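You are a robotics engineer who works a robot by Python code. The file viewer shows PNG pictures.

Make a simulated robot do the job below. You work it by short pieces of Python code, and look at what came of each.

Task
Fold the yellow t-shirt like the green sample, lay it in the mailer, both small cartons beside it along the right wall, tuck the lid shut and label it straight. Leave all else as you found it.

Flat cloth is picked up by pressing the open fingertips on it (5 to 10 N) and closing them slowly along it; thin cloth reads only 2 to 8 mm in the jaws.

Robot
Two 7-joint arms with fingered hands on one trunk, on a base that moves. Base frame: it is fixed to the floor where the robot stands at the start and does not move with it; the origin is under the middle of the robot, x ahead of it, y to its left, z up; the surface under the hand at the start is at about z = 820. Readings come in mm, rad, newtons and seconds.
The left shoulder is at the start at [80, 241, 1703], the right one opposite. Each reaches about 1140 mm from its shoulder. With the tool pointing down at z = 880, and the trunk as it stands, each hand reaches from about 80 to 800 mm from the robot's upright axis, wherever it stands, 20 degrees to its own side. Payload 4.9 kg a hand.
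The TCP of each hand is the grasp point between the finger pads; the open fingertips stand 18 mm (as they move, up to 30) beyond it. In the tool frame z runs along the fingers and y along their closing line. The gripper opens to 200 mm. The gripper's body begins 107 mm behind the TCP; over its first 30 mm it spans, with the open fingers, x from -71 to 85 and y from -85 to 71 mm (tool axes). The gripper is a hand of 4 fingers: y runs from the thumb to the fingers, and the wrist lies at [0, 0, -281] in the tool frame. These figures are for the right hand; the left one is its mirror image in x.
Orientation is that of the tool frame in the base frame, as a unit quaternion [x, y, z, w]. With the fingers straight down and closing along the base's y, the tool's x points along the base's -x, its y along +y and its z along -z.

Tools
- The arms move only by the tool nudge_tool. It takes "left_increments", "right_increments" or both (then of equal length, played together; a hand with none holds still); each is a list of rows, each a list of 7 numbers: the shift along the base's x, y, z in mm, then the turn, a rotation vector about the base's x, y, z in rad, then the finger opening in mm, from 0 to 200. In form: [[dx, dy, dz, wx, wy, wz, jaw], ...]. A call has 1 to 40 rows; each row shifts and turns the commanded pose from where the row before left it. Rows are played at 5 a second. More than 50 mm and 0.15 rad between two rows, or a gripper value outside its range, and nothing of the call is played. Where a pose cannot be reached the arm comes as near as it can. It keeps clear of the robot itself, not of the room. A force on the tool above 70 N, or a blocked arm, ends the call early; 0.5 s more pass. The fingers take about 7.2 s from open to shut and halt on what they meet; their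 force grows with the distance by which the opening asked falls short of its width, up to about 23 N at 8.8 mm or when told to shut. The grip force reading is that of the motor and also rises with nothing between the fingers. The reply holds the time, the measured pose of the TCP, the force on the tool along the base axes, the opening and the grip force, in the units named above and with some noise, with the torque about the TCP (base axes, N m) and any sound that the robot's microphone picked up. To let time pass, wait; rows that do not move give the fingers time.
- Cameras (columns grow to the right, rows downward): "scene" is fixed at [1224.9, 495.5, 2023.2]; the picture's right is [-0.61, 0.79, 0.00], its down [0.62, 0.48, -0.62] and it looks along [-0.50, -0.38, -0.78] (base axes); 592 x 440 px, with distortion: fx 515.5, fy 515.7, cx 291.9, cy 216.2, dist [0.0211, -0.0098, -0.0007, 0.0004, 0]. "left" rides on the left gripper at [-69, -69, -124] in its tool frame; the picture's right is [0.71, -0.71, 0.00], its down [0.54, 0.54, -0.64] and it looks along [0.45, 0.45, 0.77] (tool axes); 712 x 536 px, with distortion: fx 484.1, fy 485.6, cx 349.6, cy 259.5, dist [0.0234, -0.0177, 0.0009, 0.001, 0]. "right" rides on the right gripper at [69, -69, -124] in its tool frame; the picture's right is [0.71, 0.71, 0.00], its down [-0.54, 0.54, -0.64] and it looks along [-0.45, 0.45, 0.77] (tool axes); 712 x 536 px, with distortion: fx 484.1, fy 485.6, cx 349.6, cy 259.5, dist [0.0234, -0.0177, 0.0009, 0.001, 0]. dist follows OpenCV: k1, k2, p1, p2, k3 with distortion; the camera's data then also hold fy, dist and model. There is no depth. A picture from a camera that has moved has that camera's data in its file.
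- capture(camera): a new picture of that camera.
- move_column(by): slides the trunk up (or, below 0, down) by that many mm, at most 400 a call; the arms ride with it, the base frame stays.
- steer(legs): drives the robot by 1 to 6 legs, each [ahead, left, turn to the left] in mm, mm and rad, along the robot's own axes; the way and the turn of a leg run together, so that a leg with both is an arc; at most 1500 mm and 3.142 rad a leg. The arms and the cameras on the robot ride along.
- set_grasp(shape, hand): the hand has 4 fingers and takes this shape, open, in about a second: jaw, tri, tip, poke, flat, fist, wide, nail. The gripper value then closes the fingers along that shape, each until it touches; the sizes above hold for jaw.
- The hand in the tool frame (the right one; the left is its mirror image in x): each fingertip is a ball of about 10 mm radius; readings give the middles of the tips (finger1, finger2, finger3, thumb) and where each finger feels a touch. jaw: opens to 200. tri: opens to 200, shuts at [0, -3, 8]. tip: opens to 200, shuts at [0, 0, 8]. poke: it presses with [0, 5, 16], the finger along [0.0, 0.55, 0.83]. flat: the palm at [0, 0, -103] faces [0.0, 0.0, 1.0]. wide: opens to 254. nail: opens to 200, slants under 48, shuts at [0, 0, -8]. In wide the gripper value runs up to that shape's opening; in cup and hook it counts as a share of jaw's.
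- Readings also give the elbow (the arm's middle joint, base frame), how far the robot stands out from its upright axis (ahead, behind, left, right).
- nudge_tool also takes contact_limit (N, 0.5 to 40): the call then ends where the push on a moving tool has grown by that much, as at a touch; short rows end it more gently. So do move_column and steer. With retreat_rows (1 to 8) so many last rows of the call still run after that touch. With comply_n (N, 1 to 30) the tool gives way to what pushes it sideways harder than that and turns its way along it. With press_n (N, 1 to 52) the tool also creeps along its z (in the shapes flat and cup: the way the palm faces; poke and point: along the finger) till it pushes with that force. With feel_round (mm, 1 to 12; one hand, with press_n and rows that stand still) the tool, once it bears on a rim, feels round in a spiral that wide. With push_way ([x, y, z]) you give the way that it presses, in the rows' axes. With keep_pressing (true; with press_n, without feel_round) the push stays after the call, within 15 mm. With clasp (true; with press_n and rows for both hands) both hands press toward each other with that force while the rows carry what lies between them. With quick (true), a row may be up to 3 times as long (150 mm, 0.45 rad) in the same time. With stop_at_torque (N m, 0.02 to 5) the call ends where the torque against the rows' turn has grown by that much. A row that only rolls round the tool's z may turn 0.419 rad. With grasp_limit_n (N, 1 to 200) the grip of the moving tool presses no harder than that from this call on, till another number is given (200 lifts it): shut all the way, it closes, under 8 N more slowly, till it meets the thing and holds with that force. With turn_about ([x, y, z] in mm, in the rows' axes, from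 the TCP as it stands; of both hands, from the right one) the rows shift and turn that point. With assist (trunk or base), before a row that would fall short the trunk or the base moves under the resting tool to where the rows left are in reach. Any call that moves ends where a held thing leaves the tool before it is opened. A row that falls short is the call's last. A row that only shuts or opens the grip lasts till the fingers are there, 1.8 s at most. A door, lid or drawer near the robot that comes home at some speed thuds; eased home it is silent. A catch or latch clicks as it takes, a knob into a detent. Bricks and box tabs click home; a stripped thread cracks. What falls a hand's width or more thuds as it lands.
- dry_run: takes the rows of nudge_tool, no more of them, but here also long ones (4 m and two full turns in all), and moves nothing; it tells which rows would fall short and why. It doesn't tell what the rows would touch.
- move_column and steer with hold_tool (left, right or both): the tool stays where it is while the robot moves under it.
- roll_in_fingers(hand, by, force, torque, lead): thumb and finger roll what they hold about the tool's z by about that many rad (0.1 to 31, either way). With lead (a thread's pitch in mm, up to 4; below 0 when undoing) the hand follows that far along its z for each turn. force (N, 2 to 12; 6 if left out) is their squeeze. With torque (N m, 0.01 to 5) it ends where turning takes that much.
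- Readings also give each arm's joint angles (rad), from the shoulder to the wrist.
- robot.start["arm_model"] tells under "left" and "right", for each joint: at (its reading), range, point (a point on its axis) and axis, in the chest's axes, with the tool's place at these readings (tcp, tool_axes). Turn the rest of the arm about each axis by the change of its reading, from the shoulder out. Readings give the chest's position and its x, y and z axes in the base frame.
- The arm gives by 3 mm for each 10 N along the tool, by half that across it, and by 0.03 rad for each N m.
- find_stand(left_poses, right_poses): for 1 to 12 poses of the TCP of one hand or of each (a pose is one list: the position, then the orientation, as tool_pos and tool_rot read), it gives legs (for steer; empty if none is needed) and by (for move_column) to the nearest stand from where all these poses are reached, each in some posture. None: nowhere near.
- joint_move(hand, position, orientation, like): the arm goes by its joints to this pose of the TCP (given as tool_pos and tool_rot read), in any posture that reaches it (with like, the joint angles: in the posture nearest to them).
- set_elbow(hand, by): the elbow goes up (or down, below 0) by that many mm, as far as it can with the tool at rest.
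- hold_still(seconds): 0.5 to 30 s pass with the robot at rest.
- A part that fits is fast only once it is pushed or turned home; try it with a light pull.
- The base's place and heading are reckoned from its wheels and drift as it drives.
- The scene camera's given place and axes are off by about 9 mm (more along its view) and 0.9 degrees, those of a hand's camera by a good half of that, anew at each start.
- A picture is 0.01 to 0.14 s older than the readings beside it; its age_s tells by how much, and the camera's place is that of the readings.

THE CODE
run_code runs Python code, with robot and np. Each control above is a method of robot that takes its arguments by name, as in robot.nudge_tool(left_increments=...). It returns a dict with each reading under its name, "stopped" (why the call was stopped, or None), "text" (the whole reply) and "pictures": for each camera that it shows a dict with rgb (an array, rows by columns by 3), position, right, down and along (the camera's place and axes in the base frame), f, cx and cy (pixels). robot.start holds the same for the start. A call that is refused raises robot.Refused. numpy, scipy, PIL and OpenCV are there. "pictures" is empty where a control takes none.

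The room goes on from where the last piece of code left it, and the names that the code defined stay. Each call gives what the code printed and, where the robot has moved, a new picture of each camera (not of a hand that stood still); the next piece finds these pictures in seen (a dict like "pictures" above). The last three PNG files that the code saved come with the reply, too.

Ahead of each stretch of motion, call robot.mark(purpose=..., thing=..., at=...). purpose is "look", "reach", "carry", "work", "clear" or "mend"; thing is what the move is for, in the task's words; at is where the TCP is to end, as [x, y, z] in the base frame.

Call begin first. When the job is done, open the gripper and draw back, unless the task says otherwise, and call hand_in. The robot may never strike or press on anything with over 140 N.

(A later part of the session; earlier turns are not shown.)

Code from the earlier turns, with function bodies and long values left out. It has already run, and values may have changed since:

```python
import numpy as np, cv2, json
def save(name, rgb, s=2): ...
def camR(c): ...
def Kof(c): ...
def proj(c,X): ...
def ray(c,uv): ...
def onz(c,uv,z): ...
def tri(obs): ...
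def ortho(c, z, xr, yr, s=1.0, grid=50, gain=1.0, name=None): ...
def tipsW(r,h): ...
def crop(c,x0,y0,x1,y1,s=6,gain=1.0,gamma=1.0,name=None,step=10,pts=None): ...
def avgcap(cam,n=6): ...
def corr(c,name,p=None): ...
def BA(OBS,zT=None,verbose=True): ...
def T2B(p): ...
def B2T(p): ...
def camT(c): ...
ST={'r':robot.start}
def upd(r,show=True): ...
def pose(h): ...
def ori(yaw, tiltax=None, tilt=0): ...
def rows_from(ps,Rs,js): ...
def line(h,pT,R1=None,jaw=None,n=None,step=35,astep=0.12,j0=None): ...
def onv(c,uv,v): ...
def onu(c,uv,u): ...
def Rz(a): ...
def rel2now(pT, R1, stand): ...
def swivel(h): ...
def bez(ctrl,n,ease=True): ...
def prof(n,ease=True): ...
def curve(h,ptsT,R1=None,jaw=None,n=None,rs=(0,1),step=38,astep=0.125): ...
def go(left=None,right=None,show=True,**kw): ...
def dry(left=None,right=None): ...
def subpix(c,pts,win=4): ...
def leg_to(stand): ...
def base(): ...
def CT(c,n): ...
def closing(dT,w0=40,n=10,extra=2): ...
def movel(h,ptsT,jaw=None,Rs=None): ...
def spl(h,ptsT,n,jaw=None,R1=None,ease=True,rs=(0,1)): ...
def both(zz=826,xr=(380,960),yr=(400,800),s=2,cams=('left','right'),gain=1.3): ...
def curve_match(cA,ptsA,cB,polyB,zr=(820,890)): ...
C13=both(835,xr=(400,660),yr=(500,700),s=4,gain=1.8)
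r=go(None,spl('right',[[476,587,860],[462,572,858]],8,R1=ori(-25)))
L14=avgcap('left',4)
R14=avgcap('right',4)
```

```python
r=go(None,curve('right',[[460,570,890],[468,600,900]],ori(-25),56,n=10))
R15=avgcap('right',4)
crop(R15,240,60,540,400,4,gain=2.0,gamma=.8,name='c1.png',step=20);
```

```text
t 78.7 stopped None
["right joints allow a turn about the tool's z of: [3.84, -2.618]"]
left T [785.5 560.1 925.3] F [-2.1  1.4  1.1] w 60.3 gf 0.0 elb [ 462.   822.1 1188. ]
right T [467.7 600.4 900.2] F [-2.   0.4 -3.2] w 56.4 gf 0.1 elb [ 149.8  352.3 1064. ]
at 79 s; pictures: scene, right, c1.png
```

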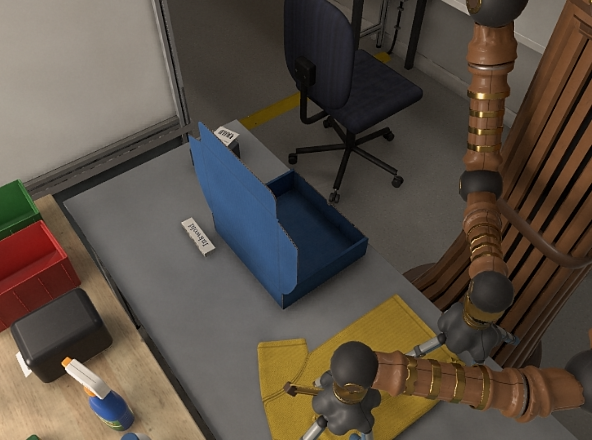

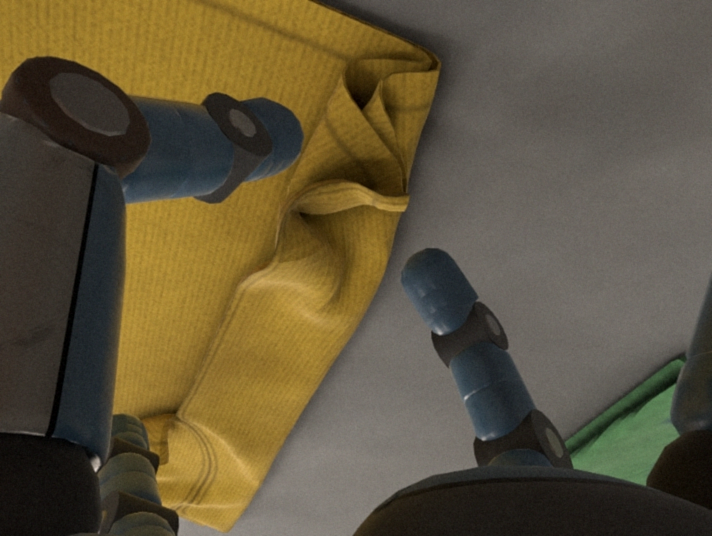

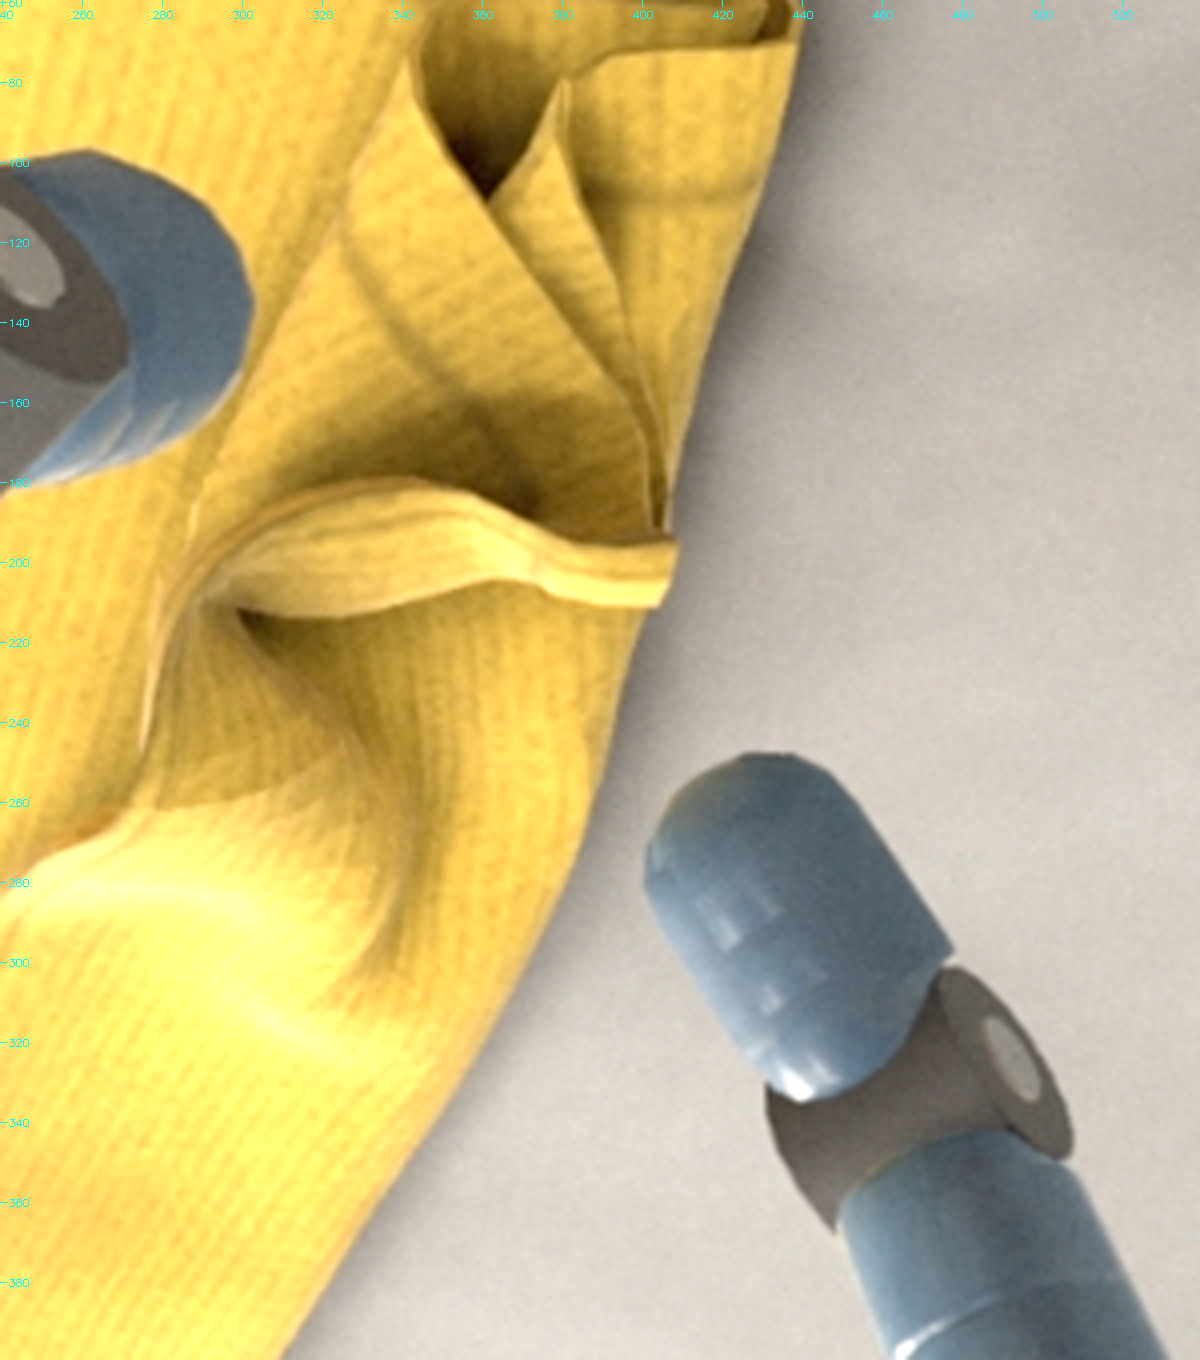

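```python
A,B=CT(R14,'right'),CT(R15,'right')
print('tip',tri([(A,(466,266)),(B,(406,203))]))
print('crook top',tri([(A,(342,297)),(B,(298,211))]))
print('hem fold',tri([(A,(522,150)),(B,(440,64))]))
print('inner crook',tri([(A,(451,166)),(B,(380,80))]))
print('seam',tri([(A,(327,295)),(B,(279,208))]), tri([(A,(325,360)),(B,(274,262))]))
ortho(B,838,(400,620),(520,690),5,gain=1.8,grid=10,name='o1.png')
for z in (835,845,855): print(z,onz(B,[(406,203),(375,200),(345,184),(310,188),(283,207)],z).tolist())
```

```text
tip (array([512. , 650.2, 792.5]), [2.4, 2.4])
crook top (array([515.7, 587. , 830.6]), [1.7, 1.7])
hem fold (array([429.7, 622.3, 827.1]), [0.0, 0.0])
inner crook (array([444.1, 602.3, 826.3]), [0.2, 0.2])
seam (array([512.7, 578.3, 835.9]), [0.7, 0.7]) (array([523.5, 581.9, 861.3]), [0.4, 0.4])
835 [[489.8, 634.0, 835.0], [493.2, 619.7, 835.0], [489.9, 603.7, 835.0], [497.3, 589.4, 835.0], [511.6, 580.5, 835.0]]
845 [[484.0, 630.4, 845.0], [487.3, 616.9, 845.0], [484.1, 601.7, 845.0], [491.1, 588.1, 845.0], [504.7, 579.7, 845.0]]
855 [[478.3, 626.8, 855.0], [481.3, 614.0, 855.0], [478.3, 599.7, 855.0], [485.0, 586.9, 855.0], [497.7, 578.9, 855.0]]
at 79 s; pictures: o1.png
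```

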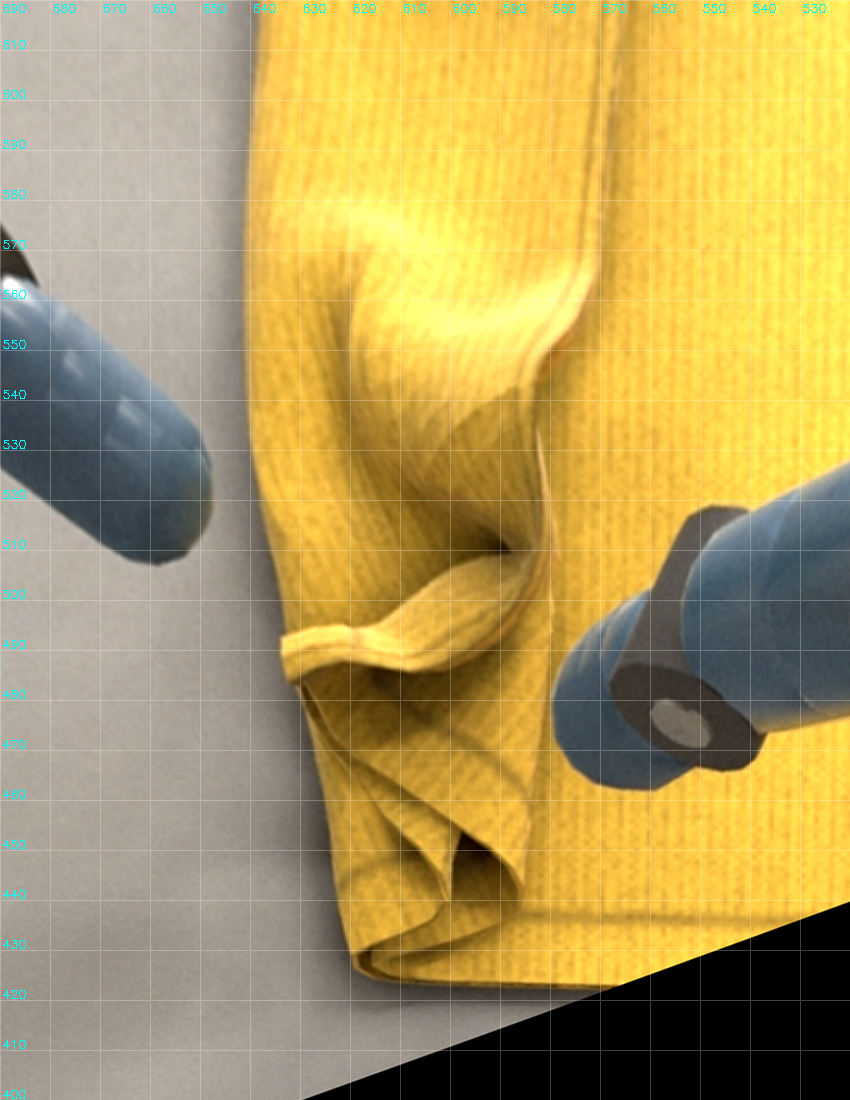

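```python
r=go(None,curve('right',[[487,617,900],[487,617,875]],ori(-90),46,n=10)+[[0,0,-13,0,0,0,46],[0,0,-13,0,0,0,46]],show=True)
Ra=avgcap('right',3)
crop(Ra,200,60,560,380,3,gain=2.0,gamma=.8,name='c1.png',step=20);
```

```text
t 81.5 stopped None
["right joints allow a turn about the tool's z of: [2.967, -3.84]"]
left T [785.6 560.1 925.4] F [-2.2  0.5  1.2] w 60.3 gf 0.1 elb [ 462.   822.1 1188. ]
right T [486.3 616.5 848.8] F [-1.   0.4 -2.4] w 44.7 gf 0.0 elb [ 139.9  388.  1078. ]
at 82 s; pictures: scene, right, c1.png
```

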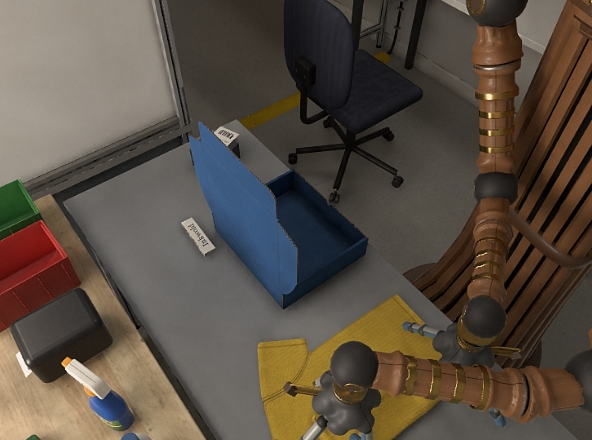

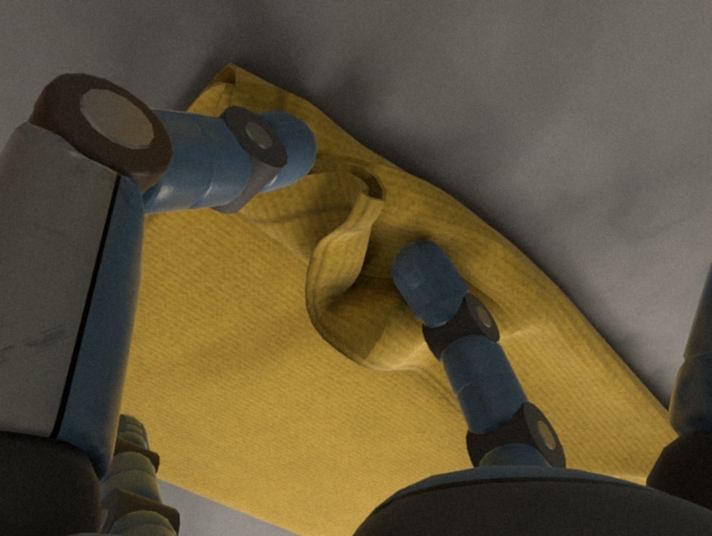

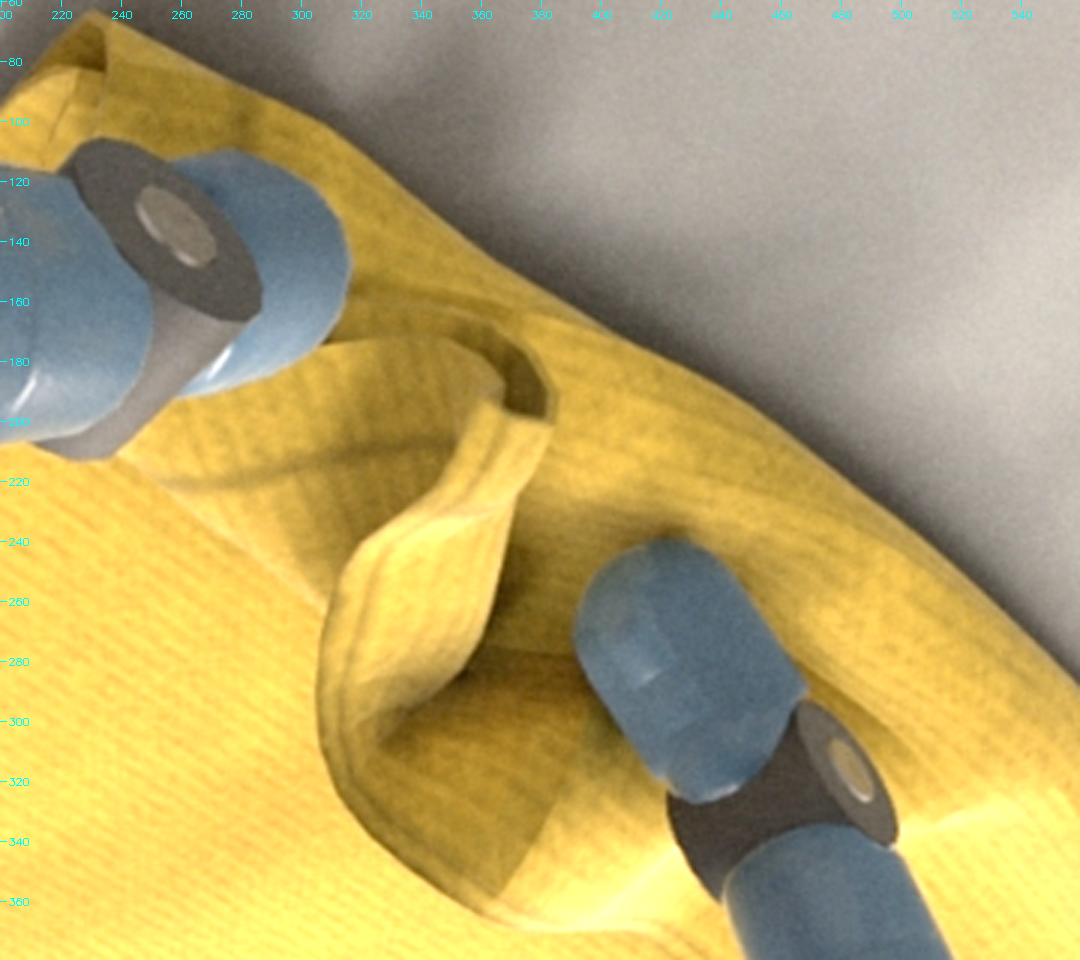

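```python
A=CT(Ra,'right')
print('tip',tri([(A,(375,199)),(B,(407,199))]),'arch',tri([(A,(320,240)),(B,(358,183))]),'foot',tri([(A,(326,306)),(B,(298,211))]),'kink',tri([(A,(362,232)),(B,(375,204))]))
```

```text
tip (array([481.5, 629.2, 847.2]), [0.7, 0.7]) arch (array([480.2, 606. , 848.4]), [0.3, 0.3]) foot (array([501.7, 586. , 849.6]), [0.4, 0.4]) kink (array([488.5, 617.2, 846.8]), [0.3, 0.3])
at 82 s; pictures: none, as the robot has not moved
```

```python
rows=[[0,0,-3,0,0,0,44]]+closing([0,0,0],w0=44,n=9,extra=2)
r=go(None,rows); print(r['right_fingertips'])
r=go(None,movel('right',[[486,617,851],[485,620,860],[484,624,870]])); print(r['right_fingertips'])
```

```text
t 84.4 stopped None
["right joints allow a turn about the tool's z of: [2.967, -3.84]"]
left T [785.5 560.1 925.3] F [-2.2  0.5  1.2] w 60.3 gf 0.1 elb [ 462.   822.1 1188. ]
right T [486.7 617.  845.9] F [-1.9  1.9 -1. ] w 13.8 gf 23.1 elb [ 139.9  388.  1078. ]
[[115.5, -0.5, 5.8], [0.0, 7.3, 1.7], [-115.8, -0.5, 6.7], [-0.2, -10.9, 5.7]]
t 85.5 stopped None
["right joints allow a turn about the tool's z of: [2.967, -3.84]"]
left T [785.5 560.3 925.3] F [-2.1  0.5  1.2] w 60.3 gf 0.1 elb [ 462.   822.1 1188. ]
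right T [484.  623.3 870.3] F [-1.4  0.6 -2.6] w 13.8 gf 22.9 elb [ 140.4  394.3 1081. ]
[[115.5, -0.5, 5.8], [0.0, 7.3, 1.7], [-115.8, -0.5, 6.7], [-0.2, -10.9, 5.7]]
at 86 s; pictures: scene, right
```

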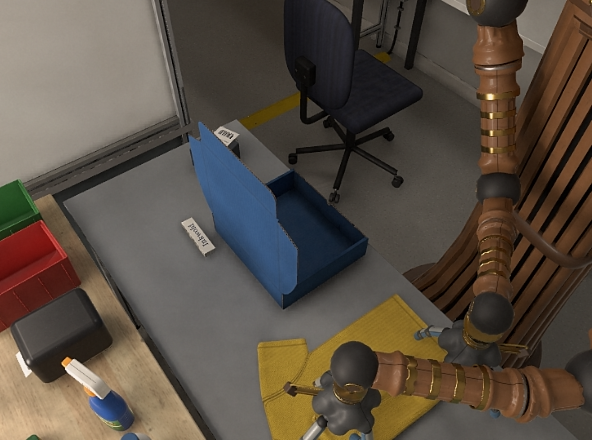

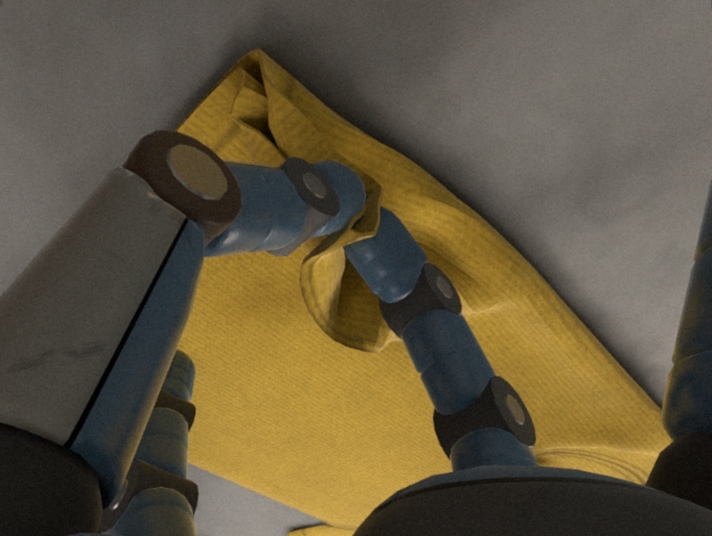

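```python
r=go(None,spl('right',[[478,638,892],[468,636,902]],8,R1=ori(-40)),show=False)
Ra=avgcap('right',2)
r=go(None,spl('right',[[452,610,892],[442,588,872]],9,R1=ori(-5)))
save('c1.png',np.clip(Ra['rgb']*1.5,0,255),1.2)
C16=both(830,xr=(400,700),yr=(480,700),s=4,gain=1.8,cams=('right',))
```

```text
t 93.0 stopped None
["right joints allow a turn about the tool's z of: [4.014, -2.269]"]
left T [785.5 560.2 925.3] F [-2.   0.4  1.1] w 60.3 gf 0.1 elb [ 461.8  823.  1188. ]
right T [441.7 588.1 871.9] F [-1.4 -0.7 -1.7] w 13.8 gf 22.9 elb [ 138.   320.5 1050. ]
at 94 s; pictures: scene, right, c1.png, o1.png
```

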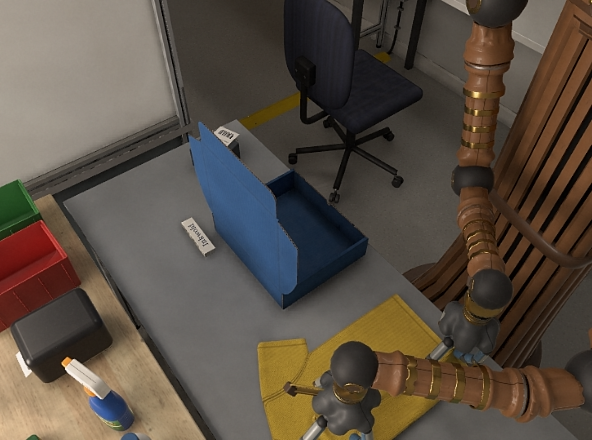

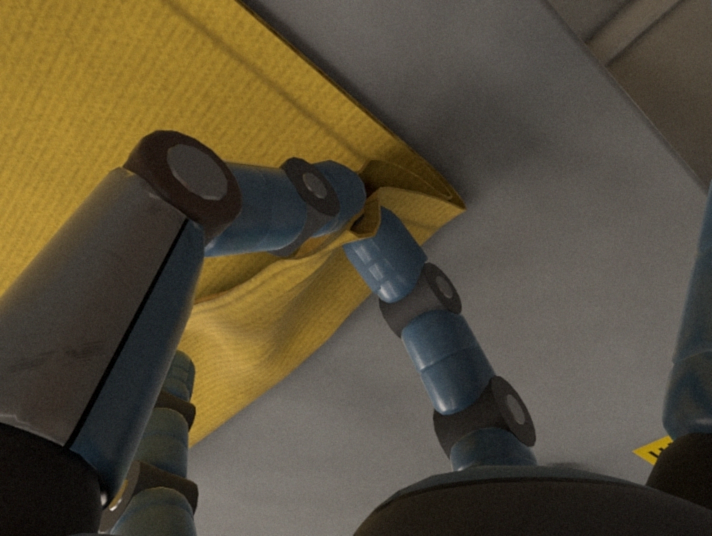

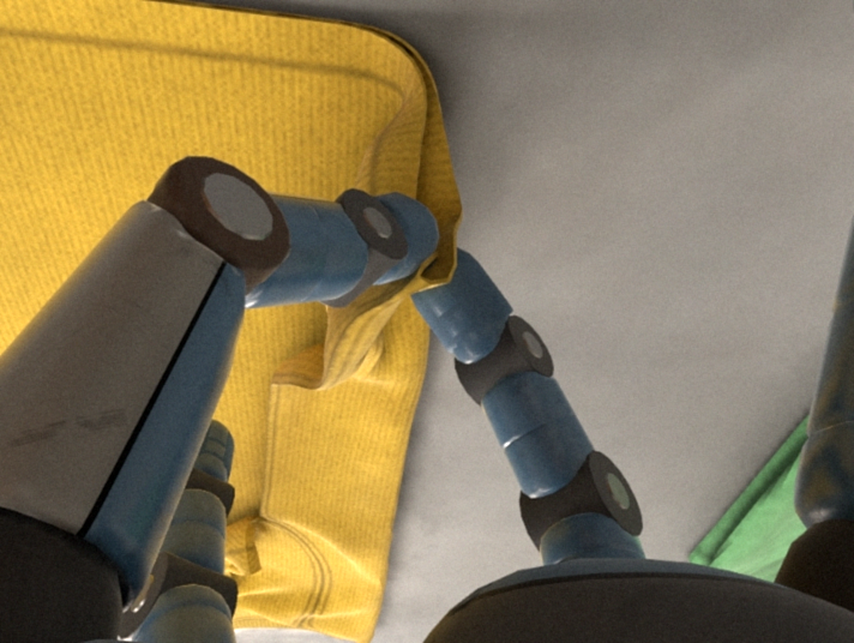

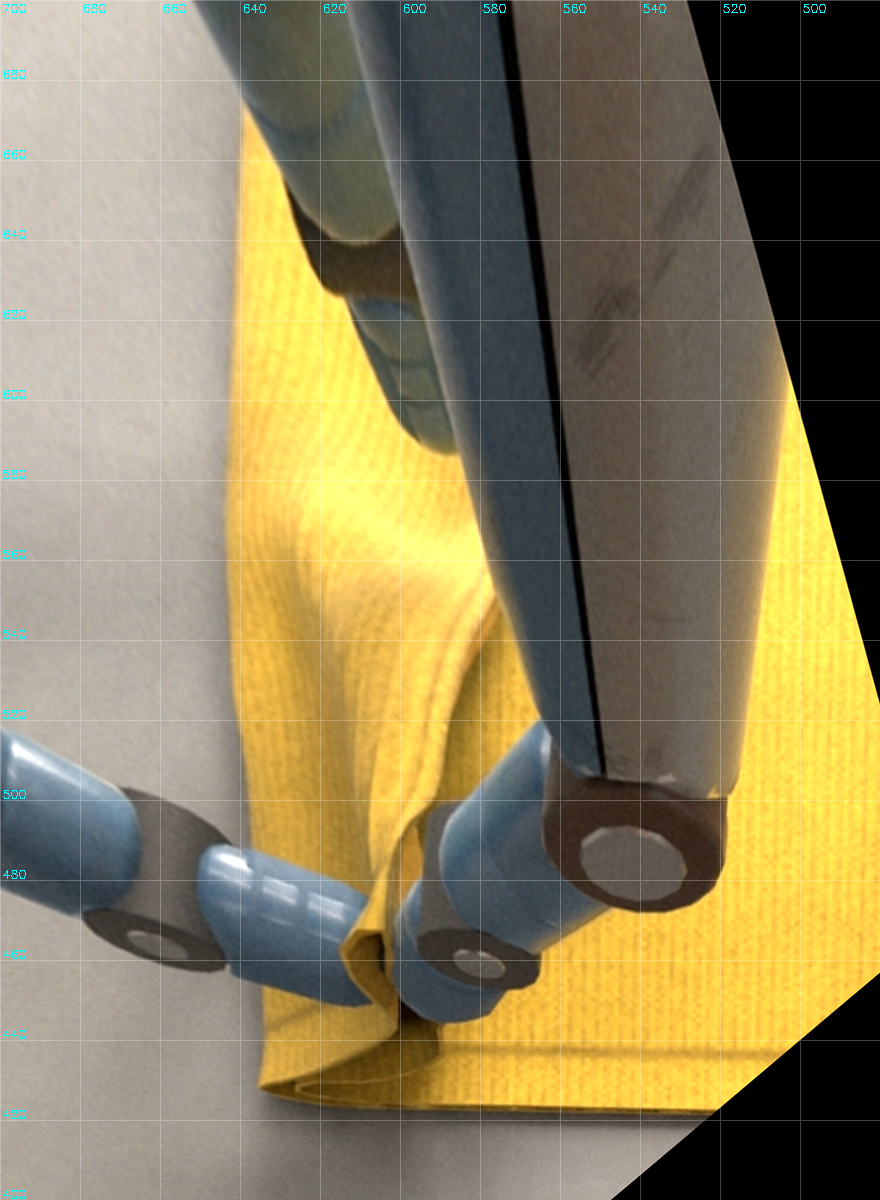

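```python
r=go(None,movel('right',[[439,581,866],[436,574,860],[434,568,855]]),show=False)
pts=[[434,565,854],[434,560,853],[434,553,852],[434,545,852],[434,535,852],[435,523,852],[436,510,853],[438,498,858],[442,488,872],[448,482,895],[455,480,920]]
r=go(None,movel('right',pts,jaw=[20,26,32,38,40,40,40,40,40,40,40]))
C17=both(830,xr=(400,900),yr=(420,700),s=2.6,gain=1.5)
```

```text
t 105.5 stopped None
["right joints allow a turn about the tool's z of: [3.316, -3.316]"]
left T [785.3 559.9 925.9] F [-0.8  0.1  0.4] w 60.3 gf 0.0 elb [ 460.6  823.8 1188. ]
right T [455.  480.3 920.1] F [-1.1 -0.2 -1.9] w 39.8 gf 0.1 elb [ 343.4   86.  1130. ]
at 106 s; pictures: scene, right, o1.png
```

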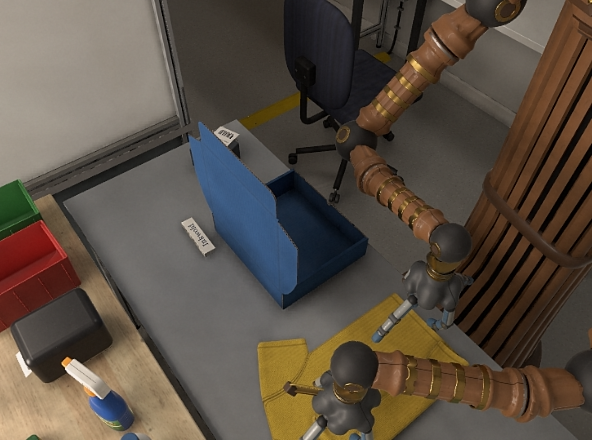

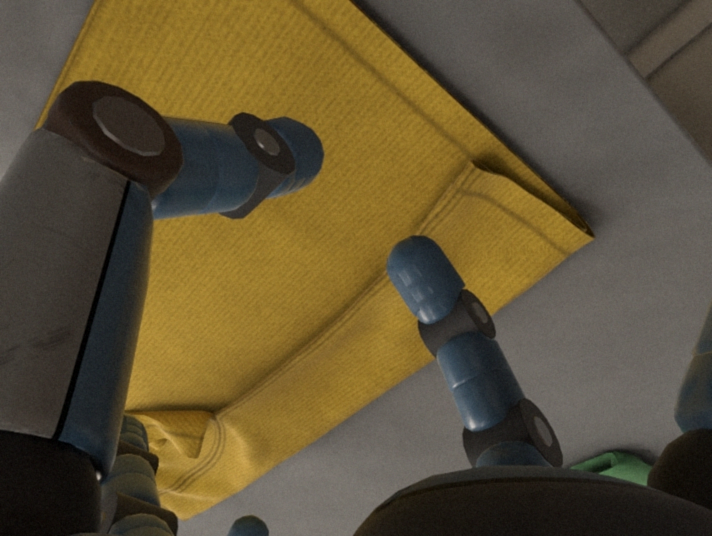

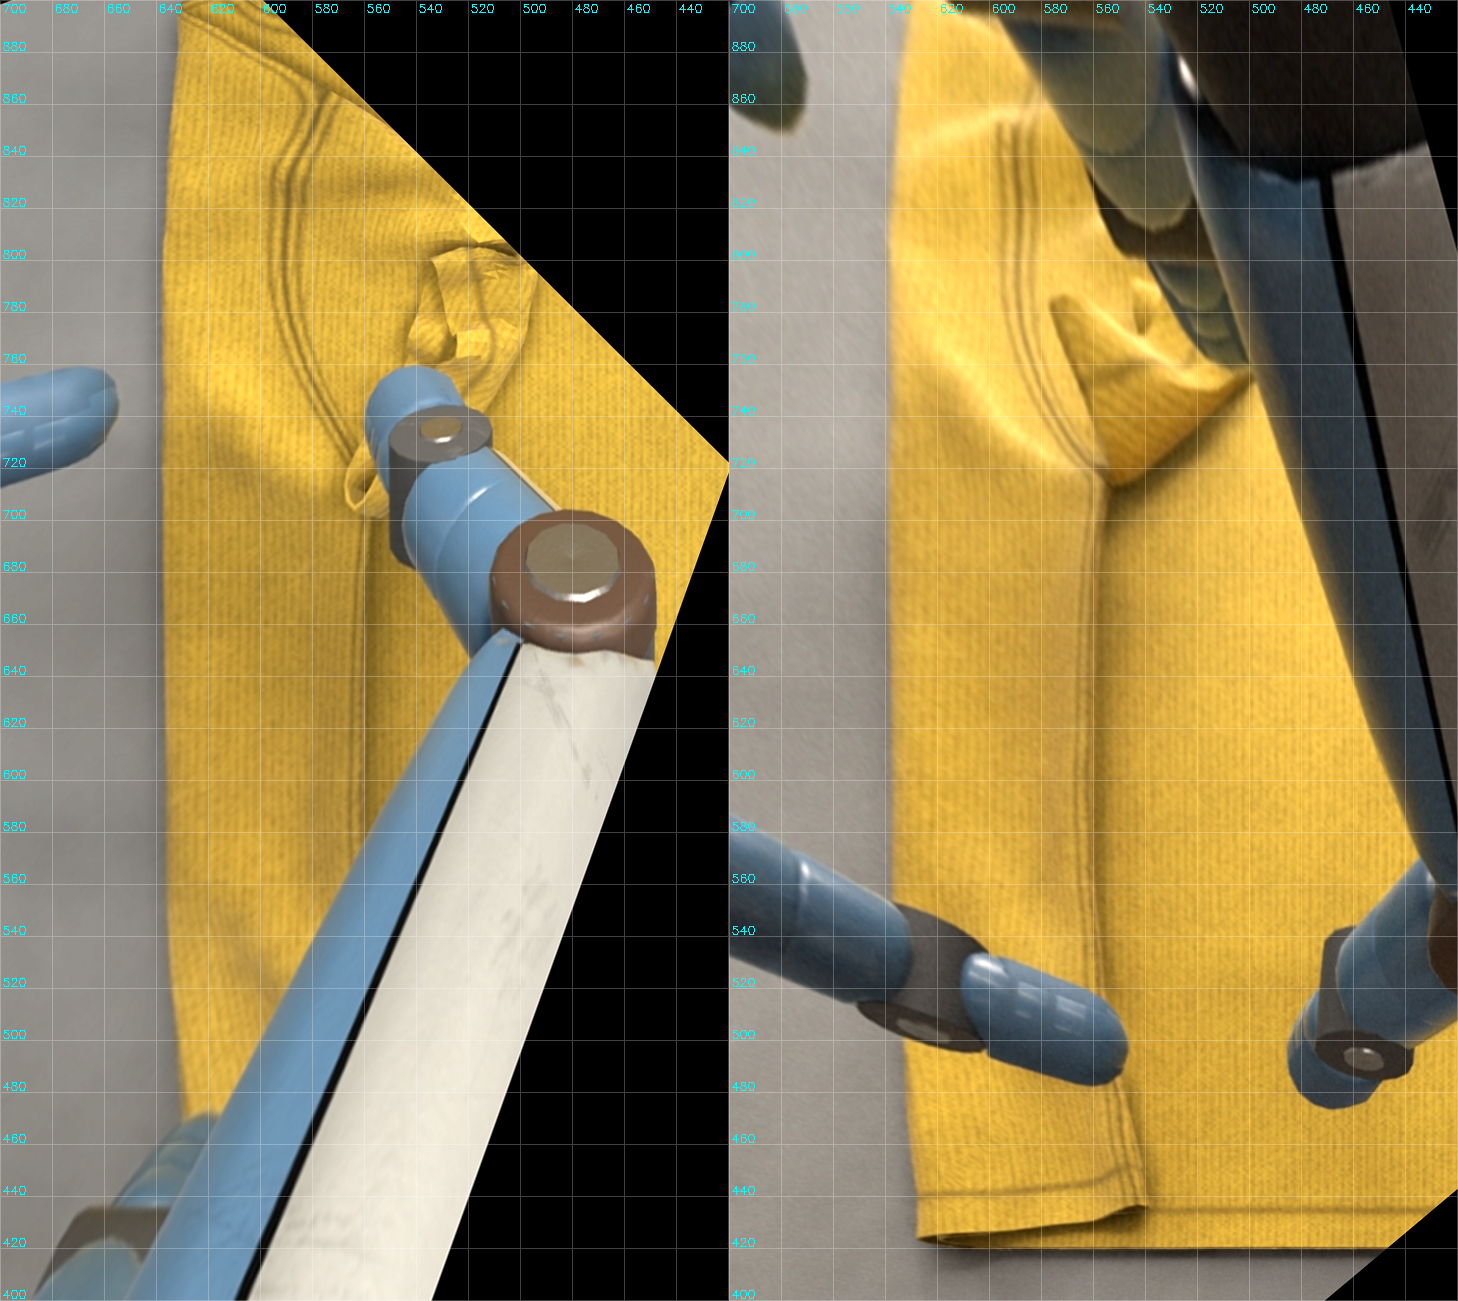

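```python
robot.mark(purpose='mend',thing='yellow t-shirt, curled left cuff',at=T2B([768,530,847]).tolist())
Rl=ori(-30,(0.5,0.866,0),3)
print(B2T(Rl.apply([146,0,0])),B2T(Rl.apply([-146,0,0])))
rl=curve('left',[[769,532,900],[769,532,872]],Rl,44,n=8)+[[0,0,-13,0,0,0,44],[0,0,-12,0,0,0,44]]
rr=curve('right',[[445,415,915]],ori(0,(0,1,0),-8),46,n=10)
print(B2T(ori(0,(0,1,0),-8).apply([-146,0,0])))
r=go(rl,rr)
La=avgcap('left',3)
crop(La,200,60,560,380,3,gain=1.6,gamma=.9,name='c1.png',step=20);
```

```text
[-126.3   72.9    7.6] [126.3 -72.9  -7.6]
[144.6  -0.   20.3]
t 108.0 stopped None
["left joints allow a turn about the tool's z of: [5.061, -1.396]", "right joints allow a turn about the tool's z of: [3.84, -3.665]"]
left T [769.  531.6 846.4] F [-1.3  1.6  0.1] w 43.4 gf 0.1 elb [ 469.8  799.3 1185. ]
right T [444.6 415.4 914.8] F [-1.4  0.8 -2.7] w 45.5 gf 0.1 elb [ 333.3    6.2 1154. ]
at 108 s; pictures: scene, right, left, c1.png
```

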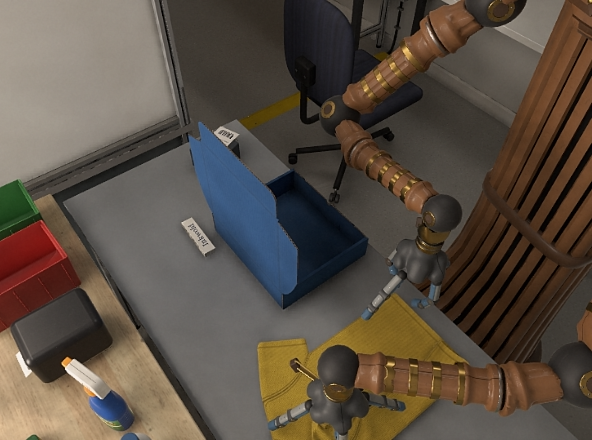

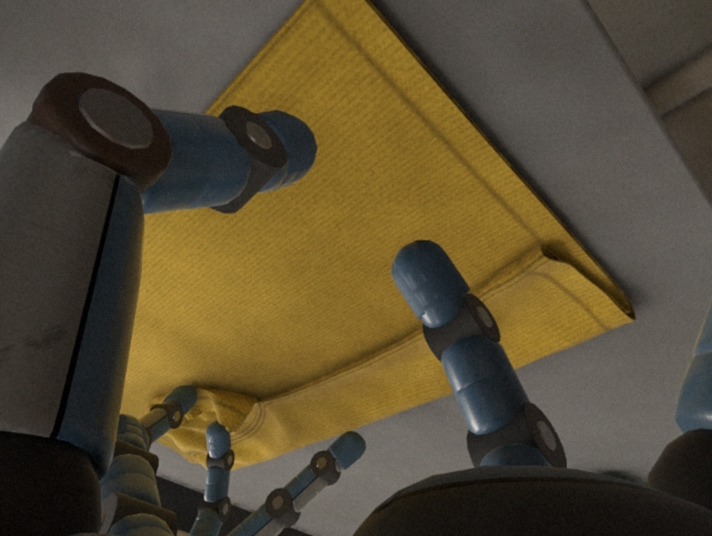

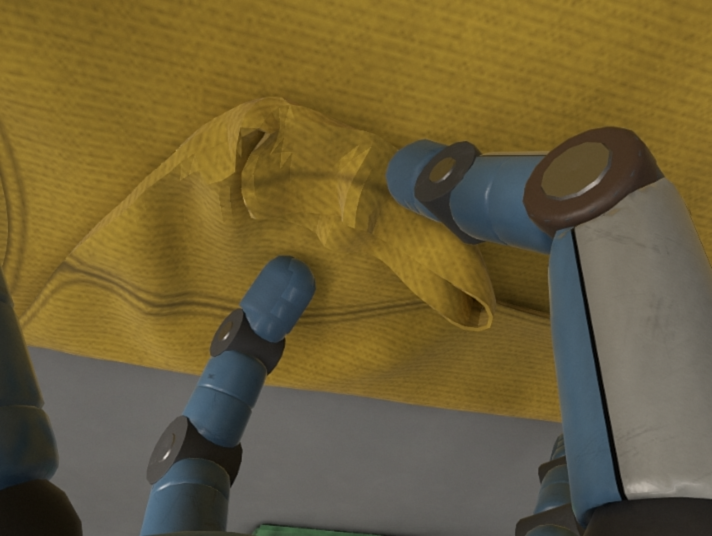

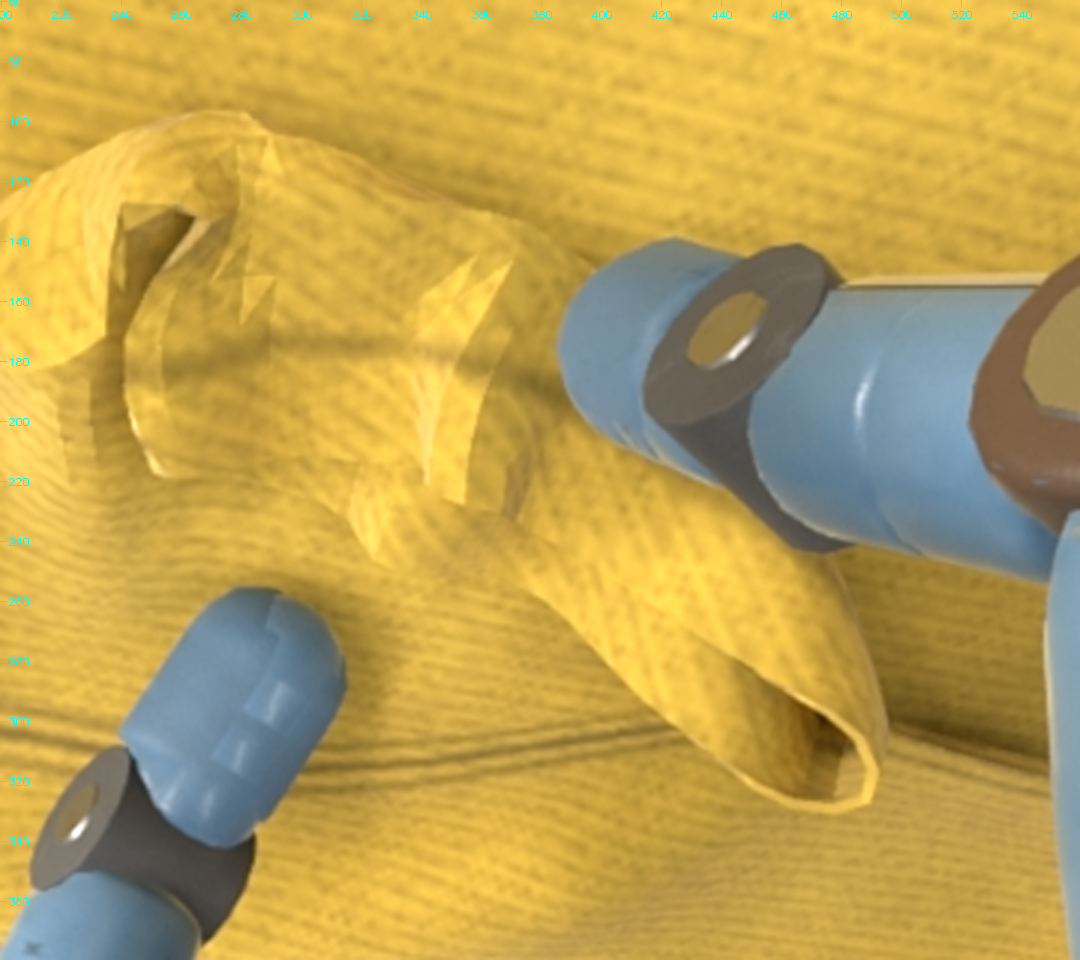

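```python
r=go(closing([-7,-12,0],w0=44,n=9,extra=2)); print(r['left_fingertips'])
r=go(movel('left',[[762,519,852],[762,516,860],[762,511,866]])); print(r['left_fingertips'])
```

```text
t 110.7 stopped None
["left joints allow a turn about the tool's z of: [5.061, -1.396]"]
left T [761.9 520.  846.6] F [-1.5  1.2  0.8] w 9.4 gf 23.1 elb [ 471.4  796.6 1185. ]
right T [445.  415.  915.1] F [-1.3  1.2 -4.2] w 45.5 gf 0.0 elb [ 333.3    6.2 1155. ]
[[-116.2, -0.1, 6.0], [-0.4, 4.5, 2.2], [115.9, 0.3, 6.3], [-0.5, -11.7, 6.8]]
t 111.9 stopped None
["left joints allow a turn about the tool's z of: [5.061, -1.396]"]
left T [762.3 510.2 866.6] F [-1.6  1.4 -1.3] w 9.1 gf 23.0 elb [ 476.   794.6 1190. ]
right T [445. 415. 915.] F [-1.3  1.2 -4.2] w 45.5 gf 0.1 elb [ 333.3    6.2 1155. ]
[[-116.2, -0.1, 6.0], [-0.4, 4.5, 2.2], [115.9, 0.3, 6.3], [-0.5, -11.7, 6.8]]
at 112 s; pictures: scene, left
```

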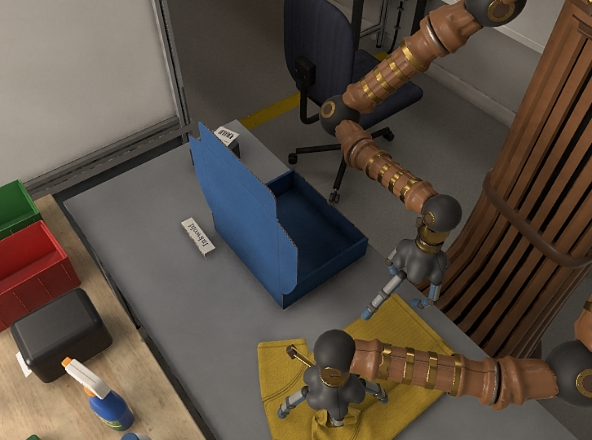

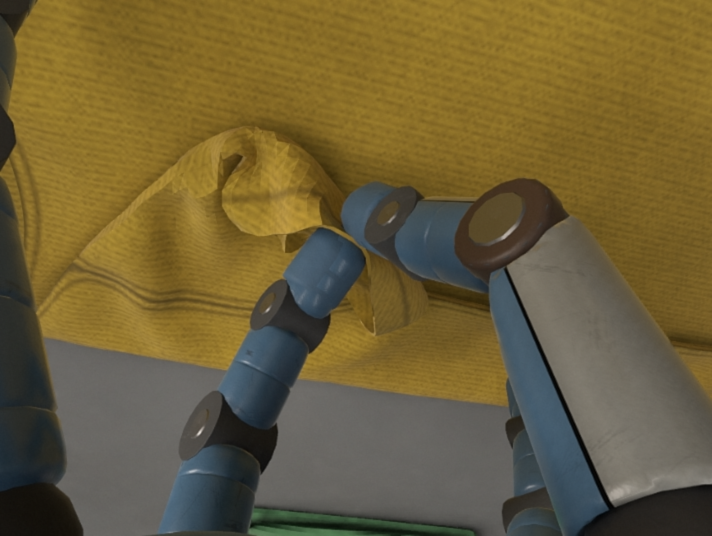

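```python
r=go(movel('left',[[761,504,866],[760,498,863],[758,492,858]]))
C18=both(830,xr=(640,920),yr=(420,700),s=4,gain=1.4,cams=('left',))
```

```text
t 115.7 stopped None
["left joints allow a turn about the tool's z of: [5.061, -1.396]"]
left T [757.7 492.4 857.4] F [-0.8  0.6  1.1] w 9.1 gf 22.9 elb [ 477.2  781.5 1185. ]
right T [445.1 414.8 915. ] F [-1.3  1.2 -4.2] w 45.5 gf 0.0 elb [ 333.3    6.2 1155. ]
at 116 s; pictures: scene, left, o1.png
```

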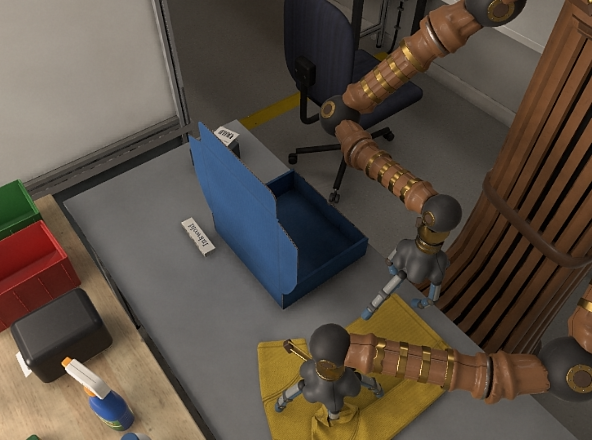

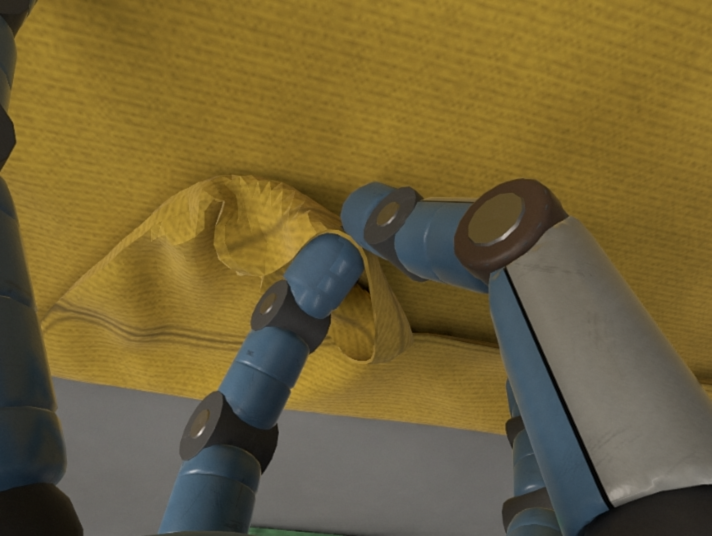

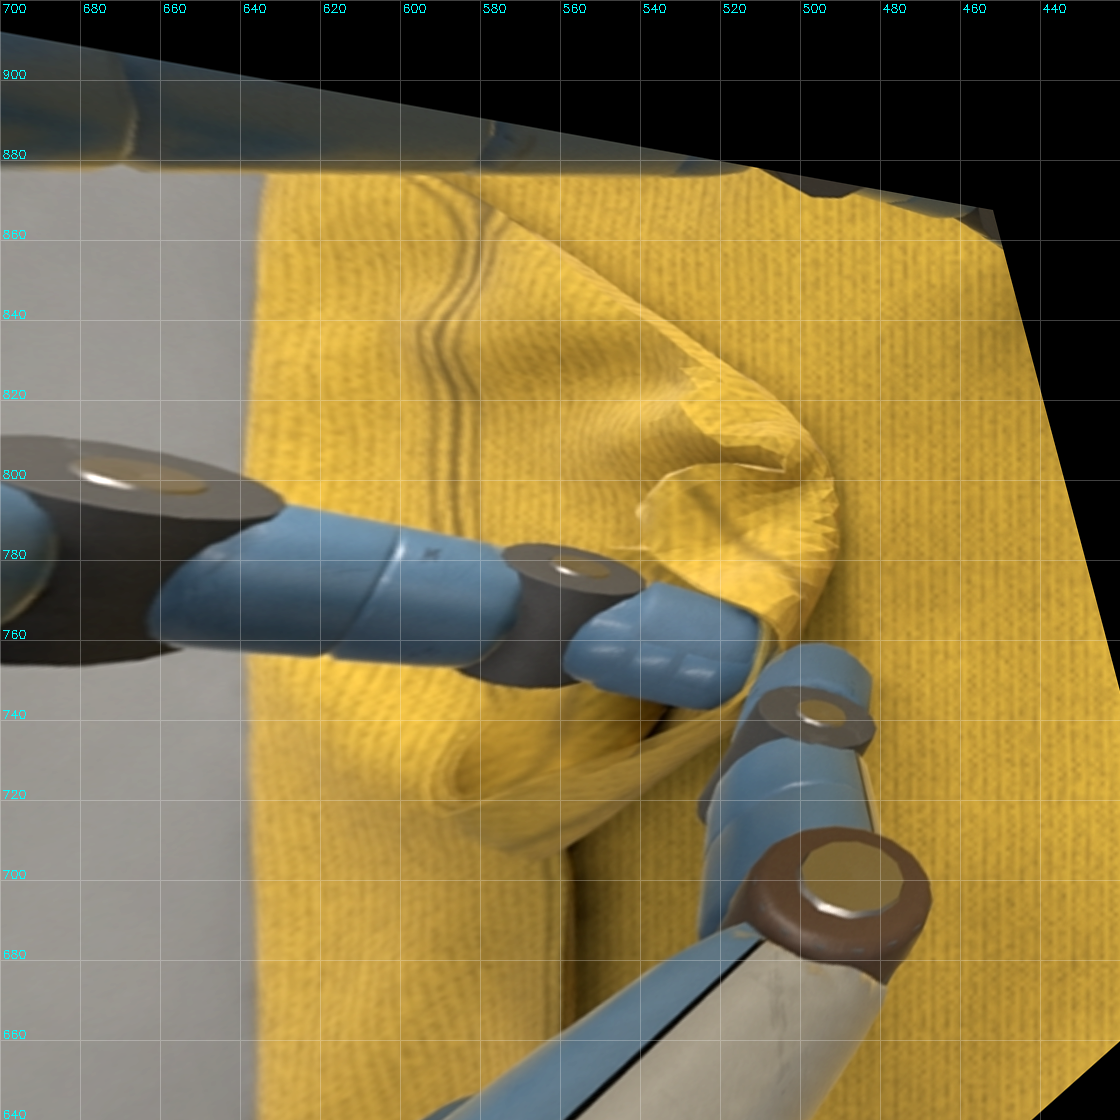

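```python
pts=[[757,490,854],[754,485,851],[750,477,850],[745,467,850],[740,456,851],[738,448,858],[742,450,876],[756,475,895],[775,505,902],[790,528,902]]
r=go(movel('left',pts,jaw=[16,22,28,34,40,40,40,40,40,40]))
C19=both(830,xr=(640,920),yr=(420,700),s=4,gain=1.4,cams=('left',))
S19=avgcap('scene',4)
crop(C19['left'],180,40,560,340,3,gain=1.5,gamma=.9,name='c1.png',step=20);
```

```text
t 121.3 stopped None
["left joints allow a turn about the tool's z of: [4.887, -1.396]"]
left T [790.  528.5 901.7] F [-1.1  0.2  1.1] w 40.6 gf 0.1 elb [ 491.8  801.6 1212. ]
right T [445.1 415.  914.9] F [ 0.1  0.4 -3.2] w 45.5 gf 0.1 elb [ 333.3    6.2 1154. ]
at 121 s; pictures: scene, left, o1.png, c1.png
```

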